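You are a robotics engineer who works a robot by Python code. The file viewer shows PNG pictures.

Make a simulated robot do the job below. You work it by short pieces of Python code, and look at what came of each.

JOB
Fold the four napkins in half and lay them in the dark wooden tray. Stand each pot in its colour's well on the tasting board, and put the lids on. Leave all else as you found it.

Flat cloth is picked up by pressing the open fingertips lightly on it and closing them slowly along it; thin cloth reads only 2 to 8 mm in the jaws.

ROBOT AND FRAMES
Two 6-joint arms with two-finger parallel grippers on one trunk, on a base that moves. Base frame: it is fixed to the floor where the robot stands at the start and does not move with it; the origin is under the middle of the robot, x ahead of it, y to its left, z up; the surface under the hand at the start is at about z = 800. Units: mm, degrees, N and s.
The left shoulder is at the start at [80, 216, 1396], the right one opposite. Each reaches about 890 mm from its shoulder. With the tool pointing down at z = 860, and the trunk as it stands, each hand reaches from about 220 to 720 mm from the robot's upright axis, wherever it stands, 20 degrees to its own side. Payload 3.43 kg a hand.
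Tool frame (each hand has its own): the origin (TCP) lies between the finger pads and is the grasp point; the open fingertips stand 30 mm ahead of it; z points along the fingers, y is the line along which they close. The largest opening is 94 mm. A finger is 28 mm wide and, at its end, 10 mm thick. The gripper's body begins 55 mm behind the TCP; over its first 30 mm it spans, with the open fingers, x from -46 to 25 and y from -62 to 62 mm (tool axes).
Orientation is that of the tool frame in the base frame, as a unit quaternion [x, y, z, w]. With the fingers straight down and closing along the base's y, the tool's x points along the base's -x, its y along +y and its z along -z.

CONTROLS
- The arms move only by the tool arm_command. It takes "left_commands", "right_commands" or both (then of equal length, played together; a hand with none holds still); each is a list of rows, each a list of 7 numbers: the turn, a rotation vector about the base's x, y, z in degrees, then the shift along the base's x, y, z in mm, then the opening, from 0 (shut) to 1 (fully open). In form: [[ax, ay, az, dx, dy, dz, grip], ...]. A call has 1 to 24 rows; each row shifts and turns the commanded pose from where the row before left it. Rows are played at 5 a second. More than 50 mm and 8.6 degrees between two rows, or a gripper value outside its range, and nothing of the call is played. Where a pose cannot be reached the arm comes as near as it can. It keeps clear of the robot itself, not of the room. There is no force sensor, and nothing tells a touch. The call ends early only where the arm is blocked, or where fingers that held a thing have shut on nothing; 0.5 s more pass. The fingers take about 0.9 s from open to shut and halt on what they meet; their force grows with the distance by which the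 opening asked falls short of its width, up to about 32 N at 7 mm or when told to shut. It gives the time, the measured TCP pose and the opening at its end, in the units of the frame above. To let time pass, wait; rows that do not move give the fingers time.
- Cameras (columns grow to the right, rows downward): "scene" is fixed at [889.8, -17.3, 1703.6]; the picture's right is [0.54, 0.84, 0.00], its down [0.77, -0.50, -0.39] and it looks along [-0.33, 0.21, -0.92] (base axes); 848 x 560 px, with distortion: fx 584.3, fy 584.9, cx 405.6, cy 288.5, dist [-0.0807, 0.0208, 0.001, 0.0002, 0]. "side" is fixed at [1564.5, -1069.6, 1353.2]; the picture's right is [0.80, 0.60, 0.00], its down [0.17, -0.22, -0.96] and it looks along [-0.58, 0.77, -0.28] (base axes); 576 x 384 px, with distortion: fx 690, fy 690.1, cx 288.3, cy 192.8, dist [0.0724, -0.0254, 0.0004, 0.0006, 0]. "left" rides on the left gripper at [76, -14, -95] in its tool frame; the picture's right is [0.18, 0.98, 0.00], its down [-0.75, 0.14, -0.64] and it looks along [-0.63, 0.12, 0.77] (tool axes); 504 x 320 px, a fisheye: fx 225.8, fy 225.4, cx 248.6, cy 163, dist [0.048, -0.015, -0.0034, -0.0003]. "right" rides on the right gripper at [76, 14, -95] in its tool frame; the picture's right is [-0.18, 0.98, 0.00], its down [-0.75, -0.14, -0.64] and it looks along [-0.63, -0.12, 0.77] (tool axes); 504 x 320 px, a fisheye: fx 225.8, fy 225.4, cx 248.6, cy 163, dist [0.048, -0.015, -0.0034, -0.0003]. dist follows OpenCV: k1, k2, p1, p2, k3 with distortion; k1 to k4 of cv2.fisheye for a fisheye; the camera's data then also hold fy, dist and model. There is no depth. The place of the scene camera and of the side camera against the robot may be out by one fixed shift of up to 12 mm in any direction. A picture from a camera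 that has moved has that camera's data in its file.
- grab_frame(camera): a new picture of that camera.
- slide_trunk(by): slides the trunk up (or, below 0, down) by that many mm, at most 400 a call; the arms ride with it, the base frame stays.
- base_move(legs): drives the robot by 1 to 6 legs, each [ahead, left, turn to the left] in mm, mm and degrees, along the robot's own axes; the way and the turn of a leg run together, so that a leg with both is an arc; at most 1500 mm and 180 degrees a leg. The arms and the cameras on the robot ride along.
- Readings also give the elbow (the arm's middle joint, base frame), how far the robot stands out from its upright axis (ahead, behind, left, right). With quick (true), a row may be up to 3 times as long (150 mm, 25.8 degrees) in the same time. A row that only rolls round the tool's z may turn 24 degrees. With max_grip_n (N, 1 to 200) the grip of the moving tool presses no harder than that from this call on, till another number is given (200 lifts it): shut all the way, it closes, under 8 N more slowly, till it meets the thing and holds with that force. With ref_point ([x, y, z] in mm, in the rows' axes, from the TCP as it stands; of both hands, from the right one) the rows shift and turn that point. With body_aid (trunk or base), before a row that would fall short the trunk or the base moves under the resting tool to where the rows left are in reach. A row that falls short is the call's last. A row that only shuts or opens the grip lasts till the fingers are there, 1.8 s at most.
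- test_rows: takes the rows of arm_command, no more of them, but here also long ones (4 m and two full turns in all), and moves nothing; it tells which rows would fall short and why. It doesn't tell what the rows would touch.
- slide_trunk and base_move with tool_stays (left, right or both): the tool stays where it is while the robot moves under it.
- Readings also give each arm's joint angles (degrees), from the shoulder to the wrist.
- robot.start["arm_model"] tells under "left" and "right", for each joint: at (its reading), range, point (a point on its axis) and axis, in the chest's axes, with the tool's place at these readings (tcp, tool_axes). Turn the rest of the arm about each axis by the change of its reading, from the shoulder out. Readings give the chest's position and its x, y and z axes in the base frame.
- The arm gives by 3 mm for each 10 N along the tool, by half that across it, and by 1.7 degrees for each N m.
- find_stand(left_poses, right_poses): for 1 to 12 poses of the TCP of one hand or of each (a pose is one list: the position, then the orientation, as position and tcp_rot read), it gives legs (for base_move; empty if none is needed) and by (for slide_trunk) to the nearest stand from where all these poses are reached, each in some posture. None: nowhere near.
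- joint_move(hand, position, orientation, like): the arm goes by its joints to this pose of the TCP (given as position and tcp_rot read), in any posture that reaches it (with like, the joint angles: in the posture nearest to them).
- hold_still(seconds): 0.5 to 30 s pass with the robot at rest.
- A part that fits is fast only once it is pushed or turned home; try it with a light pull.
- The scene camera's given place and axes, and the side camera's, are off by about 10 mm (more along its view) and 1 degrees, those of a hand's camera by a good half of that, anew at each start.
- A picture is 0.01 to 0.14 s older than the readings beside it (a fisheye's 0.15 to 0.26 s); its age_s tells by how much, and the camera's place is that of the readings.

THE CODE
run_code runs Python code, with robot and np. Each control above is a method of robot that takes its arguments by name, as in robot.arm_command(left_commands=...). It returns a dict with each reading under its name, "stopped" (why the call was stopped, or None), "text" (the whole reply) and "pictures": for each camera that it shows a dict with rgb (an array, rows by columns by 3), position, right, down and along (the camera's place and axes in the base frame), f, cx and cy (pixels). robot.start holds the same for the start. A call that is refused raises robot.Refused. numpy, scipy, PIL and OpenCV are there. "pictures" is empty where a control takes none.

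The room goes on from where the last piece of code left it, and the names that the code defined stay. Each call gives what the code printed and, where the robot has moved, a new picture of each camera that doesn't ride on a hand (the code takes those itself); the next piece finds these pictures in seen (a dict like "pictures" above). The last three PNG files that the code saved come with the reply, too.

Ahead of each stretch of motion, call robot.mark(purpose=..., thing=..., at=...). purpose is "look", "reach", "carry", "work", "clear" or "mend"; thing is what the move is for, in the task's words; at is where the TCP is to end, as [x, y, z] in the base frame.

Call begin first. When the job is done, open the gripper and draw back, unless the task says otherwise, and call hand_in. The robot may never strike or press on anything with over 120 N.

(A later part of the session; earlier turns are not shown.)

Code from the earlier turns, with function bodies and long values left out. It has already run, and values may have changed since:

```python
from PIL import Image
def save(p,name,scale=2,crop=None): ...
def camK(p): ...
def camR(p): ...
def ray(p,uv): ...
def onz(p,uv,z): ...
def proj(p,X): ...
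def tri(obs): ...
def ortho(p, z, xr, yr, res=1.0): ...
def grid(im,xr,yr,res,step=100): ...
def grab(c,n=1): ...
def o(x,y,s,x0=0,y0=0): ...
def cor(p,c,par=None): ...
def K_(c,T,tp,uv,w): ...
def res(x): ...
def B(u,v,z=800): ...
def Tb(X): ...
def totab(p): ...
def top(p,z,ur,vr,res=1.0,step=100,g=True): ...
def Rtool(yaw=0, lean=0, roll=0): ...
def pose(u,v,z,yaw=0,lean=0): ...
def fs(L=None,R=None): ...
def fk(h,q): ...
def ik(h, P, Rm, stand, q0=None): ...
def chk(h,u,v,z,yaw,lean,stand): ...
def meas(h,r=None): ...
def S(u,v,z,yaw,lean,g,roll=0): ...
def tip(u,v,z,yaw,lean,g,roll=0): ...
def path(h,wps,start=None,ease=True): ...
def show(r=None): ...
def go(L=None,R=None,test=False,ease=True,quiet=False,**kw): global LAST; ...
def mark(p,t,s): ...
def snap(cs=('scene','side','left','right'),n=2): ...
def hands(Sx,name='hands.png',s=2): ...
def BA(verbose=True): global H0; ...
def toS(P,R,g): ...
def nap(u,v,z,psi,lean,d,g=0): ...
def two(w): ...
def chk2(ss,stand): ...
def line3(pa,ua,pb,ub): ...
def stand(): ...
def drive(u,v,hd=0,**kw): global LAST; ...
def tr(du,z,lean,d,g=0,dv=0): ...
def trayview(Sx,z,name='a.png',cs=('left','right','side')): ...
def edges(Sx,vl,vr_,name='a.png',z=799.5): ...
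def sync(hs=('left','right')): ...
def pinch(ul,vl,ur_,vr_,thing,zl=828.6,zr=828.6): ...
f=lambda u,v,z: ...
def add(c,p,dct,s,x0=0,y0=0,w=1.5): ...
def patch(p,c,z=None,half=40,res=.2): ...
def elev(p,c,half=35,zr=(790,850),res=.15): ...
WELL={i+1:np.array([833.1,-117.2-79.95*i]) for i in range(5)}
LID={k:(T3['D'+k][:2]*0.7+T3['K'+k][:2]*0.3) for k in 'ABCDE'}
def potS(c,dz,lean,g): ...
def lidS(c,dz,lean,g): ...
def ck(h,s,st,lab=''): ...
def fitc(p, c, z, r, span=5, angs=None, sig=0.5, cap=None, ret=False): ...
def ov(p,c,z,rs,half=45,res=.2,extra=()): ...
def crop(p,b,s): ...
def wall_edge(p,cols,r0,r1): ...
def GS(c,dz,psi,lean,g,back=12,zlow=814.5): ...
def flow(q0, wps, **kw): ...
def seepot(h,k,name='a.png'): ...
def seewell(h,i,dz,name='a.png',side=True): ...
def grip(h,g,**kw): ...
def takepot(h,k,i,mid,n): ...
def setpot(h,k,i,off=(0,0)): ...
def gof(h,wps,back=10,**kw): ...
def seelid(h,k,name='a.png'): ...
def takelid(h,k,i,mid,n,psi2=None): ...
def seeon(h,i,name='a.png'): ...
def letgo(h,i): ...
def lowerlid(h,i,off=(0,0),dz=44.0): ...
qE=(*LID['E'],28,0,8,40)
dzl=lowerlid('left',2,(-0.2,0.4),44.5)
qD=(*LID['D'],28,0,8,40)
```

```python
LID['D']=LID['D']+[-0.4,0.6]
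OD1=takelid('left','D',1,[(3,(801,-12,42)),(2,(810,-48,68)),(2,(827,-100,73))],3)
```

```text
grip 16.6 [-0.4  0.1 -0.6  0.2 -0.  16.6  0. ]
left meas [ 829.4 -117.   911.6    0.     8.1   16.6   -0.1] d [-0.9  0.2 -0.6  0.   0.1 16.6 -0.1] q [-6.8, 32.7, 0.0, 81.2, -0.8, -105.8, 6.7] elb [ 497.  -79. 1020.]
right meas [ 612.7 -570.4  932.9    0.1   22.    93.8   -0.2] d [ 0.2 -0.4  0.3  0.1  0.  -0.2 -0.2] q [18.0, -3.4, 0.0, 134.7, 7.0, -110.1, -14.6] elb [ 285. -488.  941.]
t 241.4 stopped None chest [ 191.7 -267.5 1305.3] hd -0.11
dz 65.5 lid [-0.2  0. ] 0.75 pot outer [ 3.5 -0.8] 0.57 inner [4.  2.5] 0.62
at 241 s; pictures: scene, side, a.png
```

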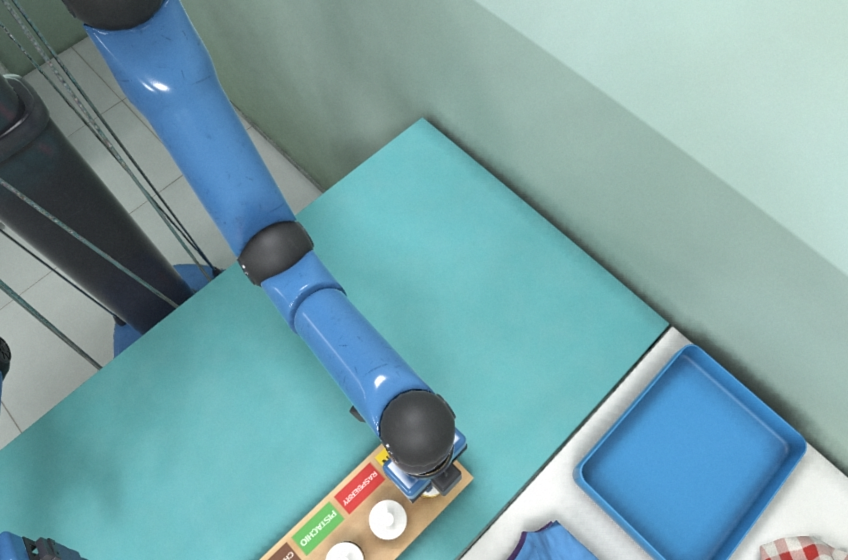

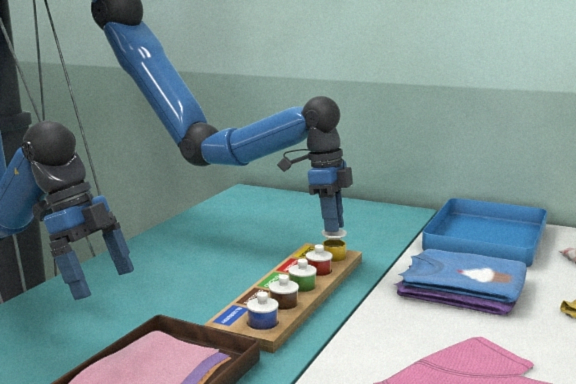

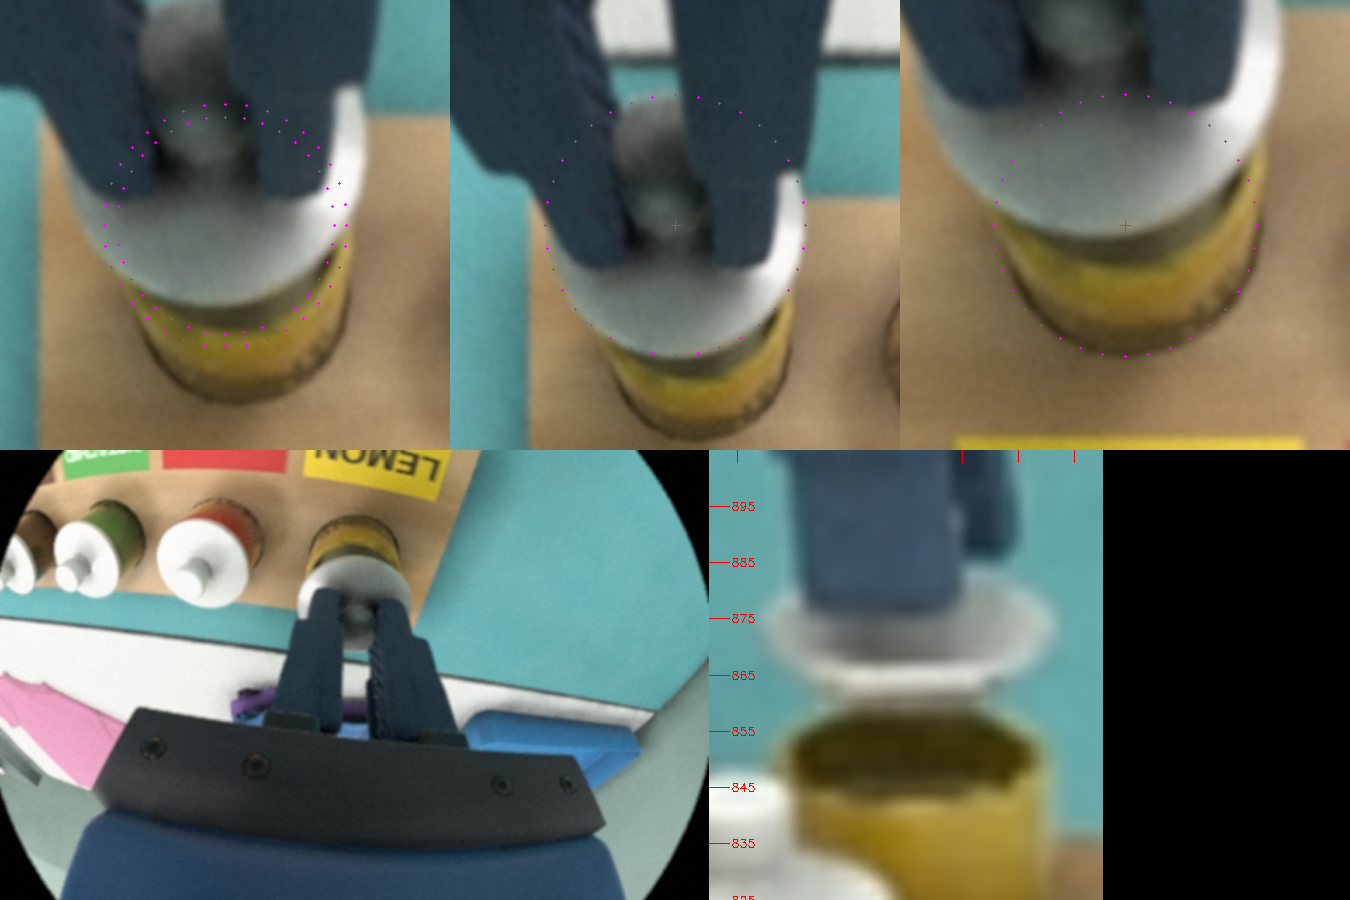

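```python
dzl=lowerlid('left',1,(0.9,-0.7),44.0)
assert dzl<46
letgo('left',1)
qp=(625,-40,85,0,23,94)
mark('clear','lid',GS(qp[:2],*qp[2:],back=10))
gof('left',[(3,(830,-117,74,0,9,42)),(3,(770,-95,88,0,14,70)),(6,qp)])
SF=snap(n=5); hands(SF)
save(SF['side'],'a.png',5,(60,215,380,384))
Image.fromarray(np.hstack([elev(cor(SF['side'],'side'),np.r_[WELL[i],0],half=32,zr=(805,885),res=.2) for i in range(1,6)])).save('b.png')
```

```text
lid down [-0.1  0.2  1.   0.   0.1 16.6 -0.1] dz 45.1 16.6
left meas [616.6 -40.4 932.6  -0.2  23.   93.8  -0.3] d [-0.6 -0.4  0.  -0.2  0.  -0.2 -0.3] q [2.8, -5.7, 0.0, 136.7, 1.3, -108.0, -2.1] elb [273. -52. 941.]
right meas [ 612.7 -570.4  932.9    0.1   22.    93.8   -0.2] d [ 0.2 -0.4  0.3  0.1  0.  -0.2 -0.2] q [18.0, -3.4, 0.0, 134.7, 7.0, -110.1, -14.6] elb [ 285. -488.  941.]
t 246.4 stopped None chest [ 191.8 -267.6 1305.3] hd -0.11
at 246 s; pictures: scene, side, hands.png, a.png, b.png
```

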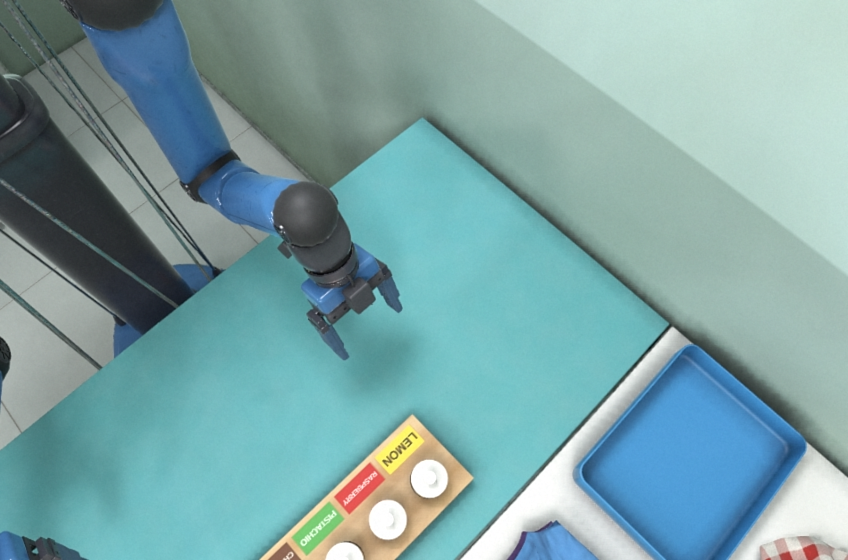

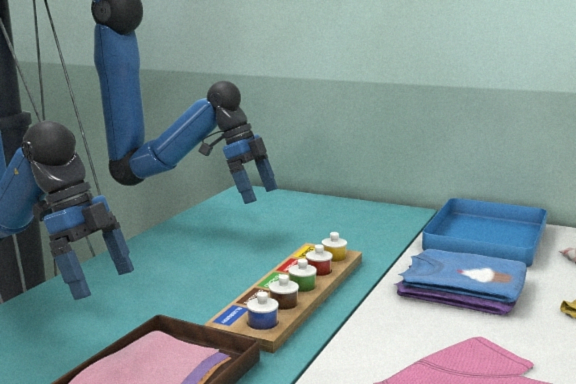

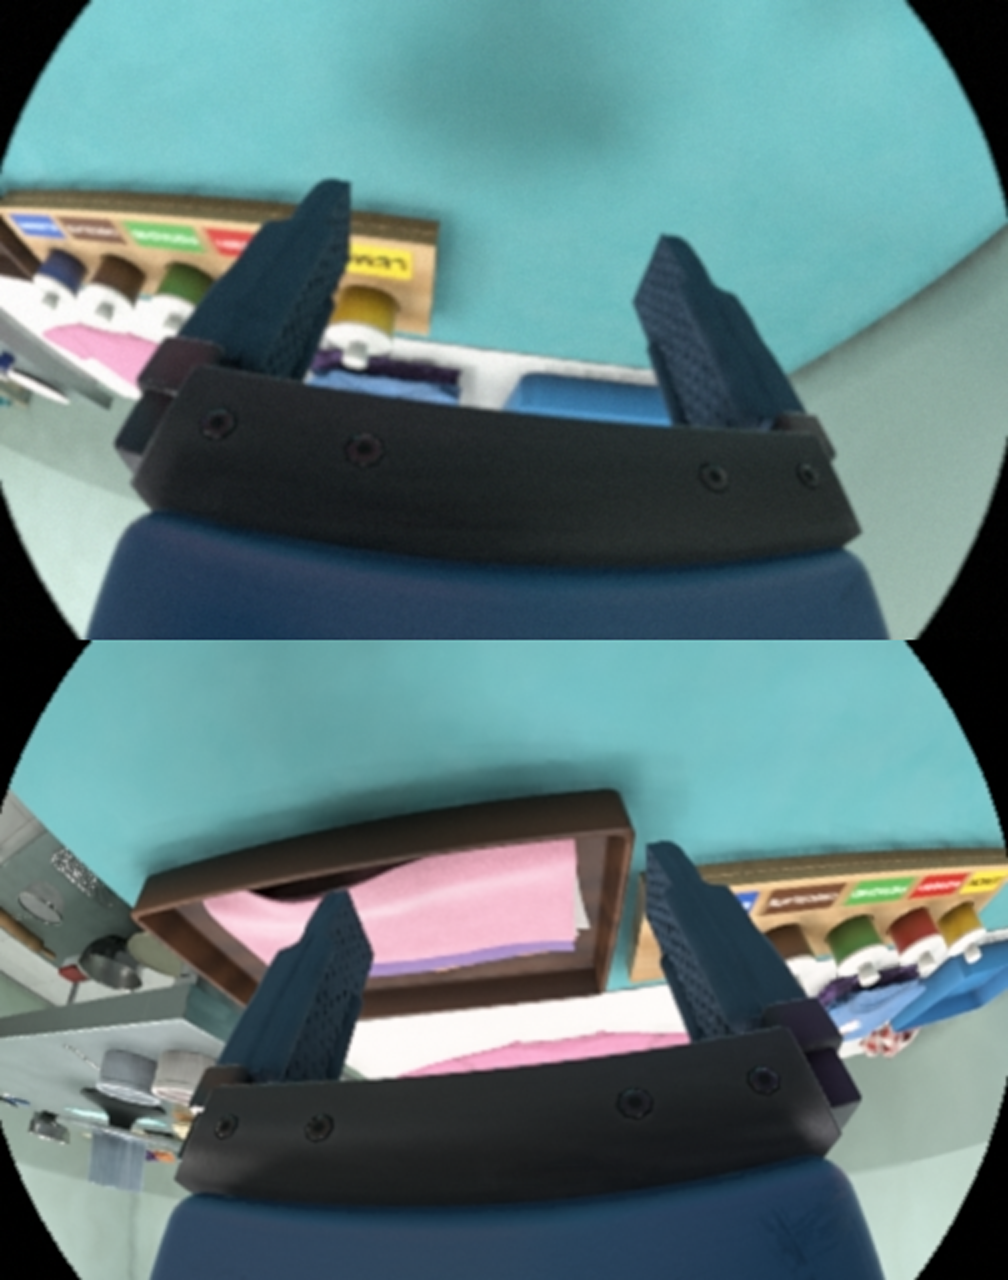

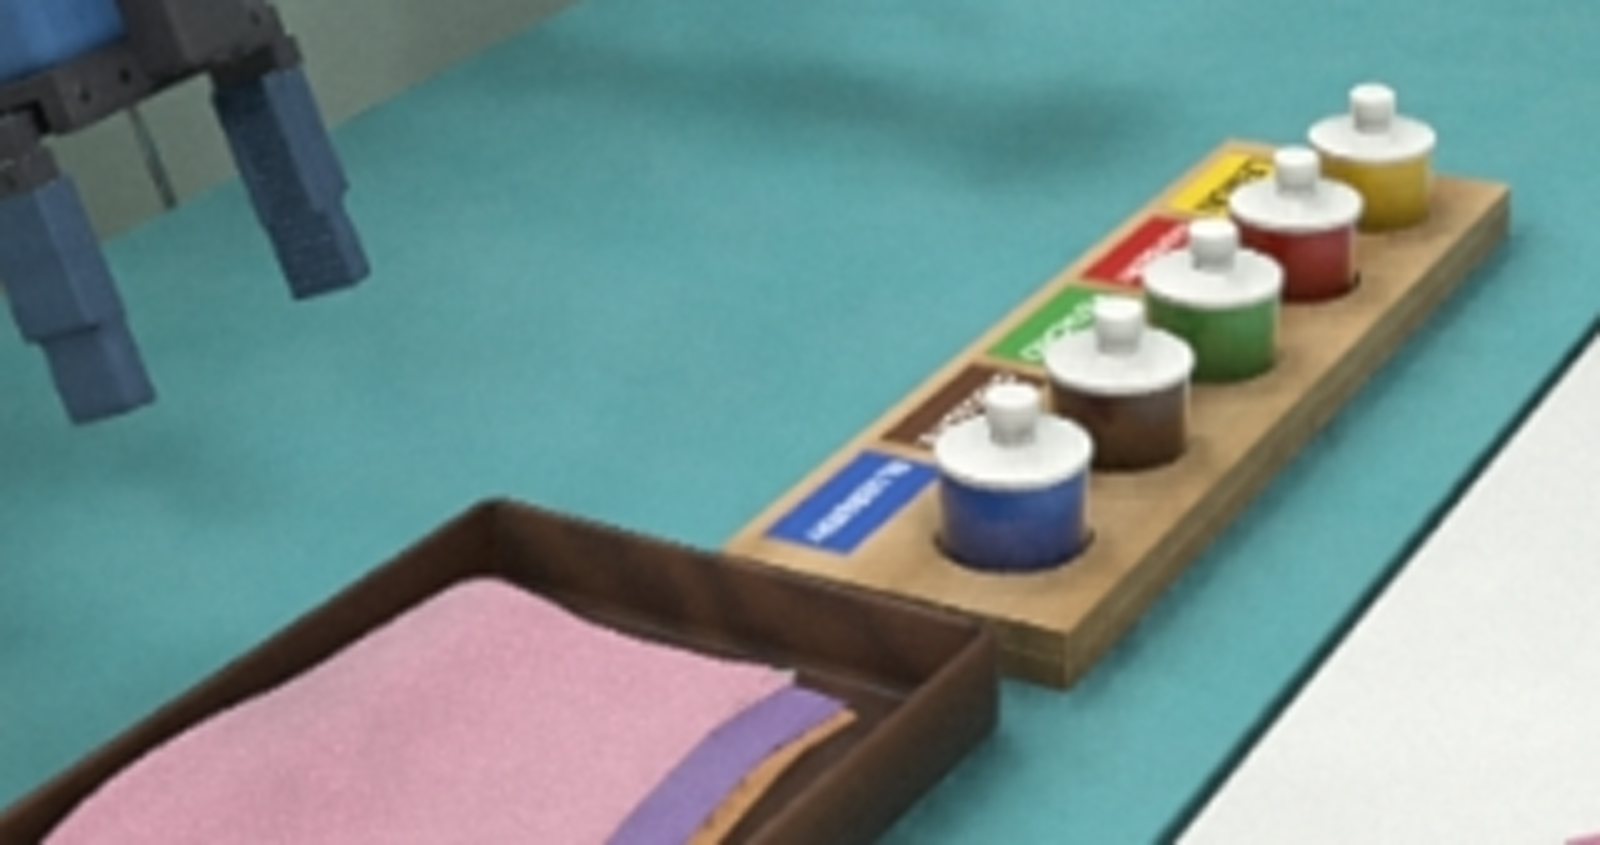

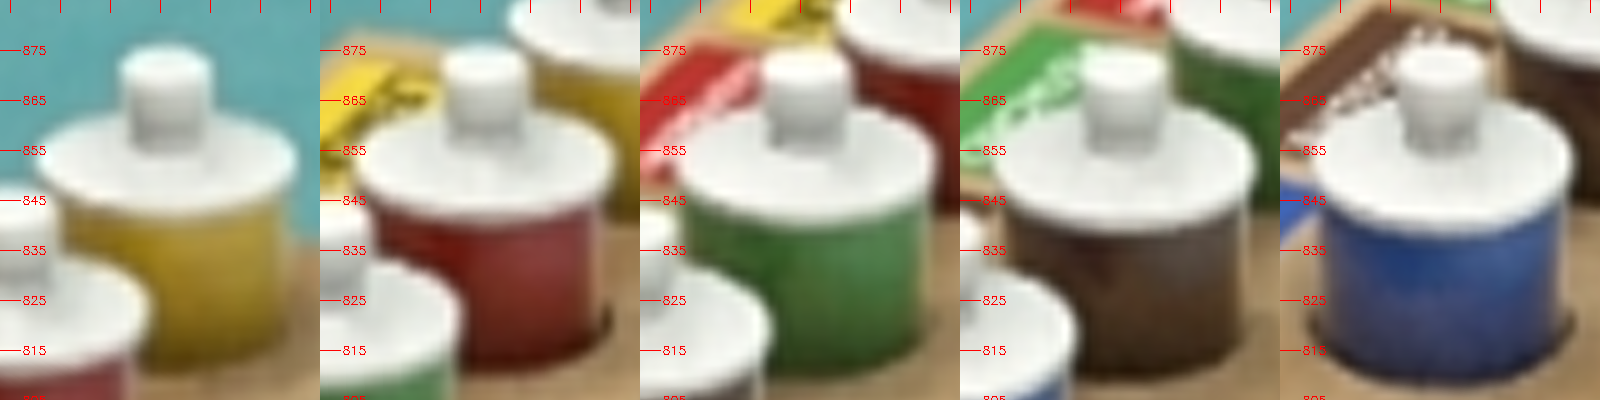

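Request:
hand_in()

```text
Handed in.
```

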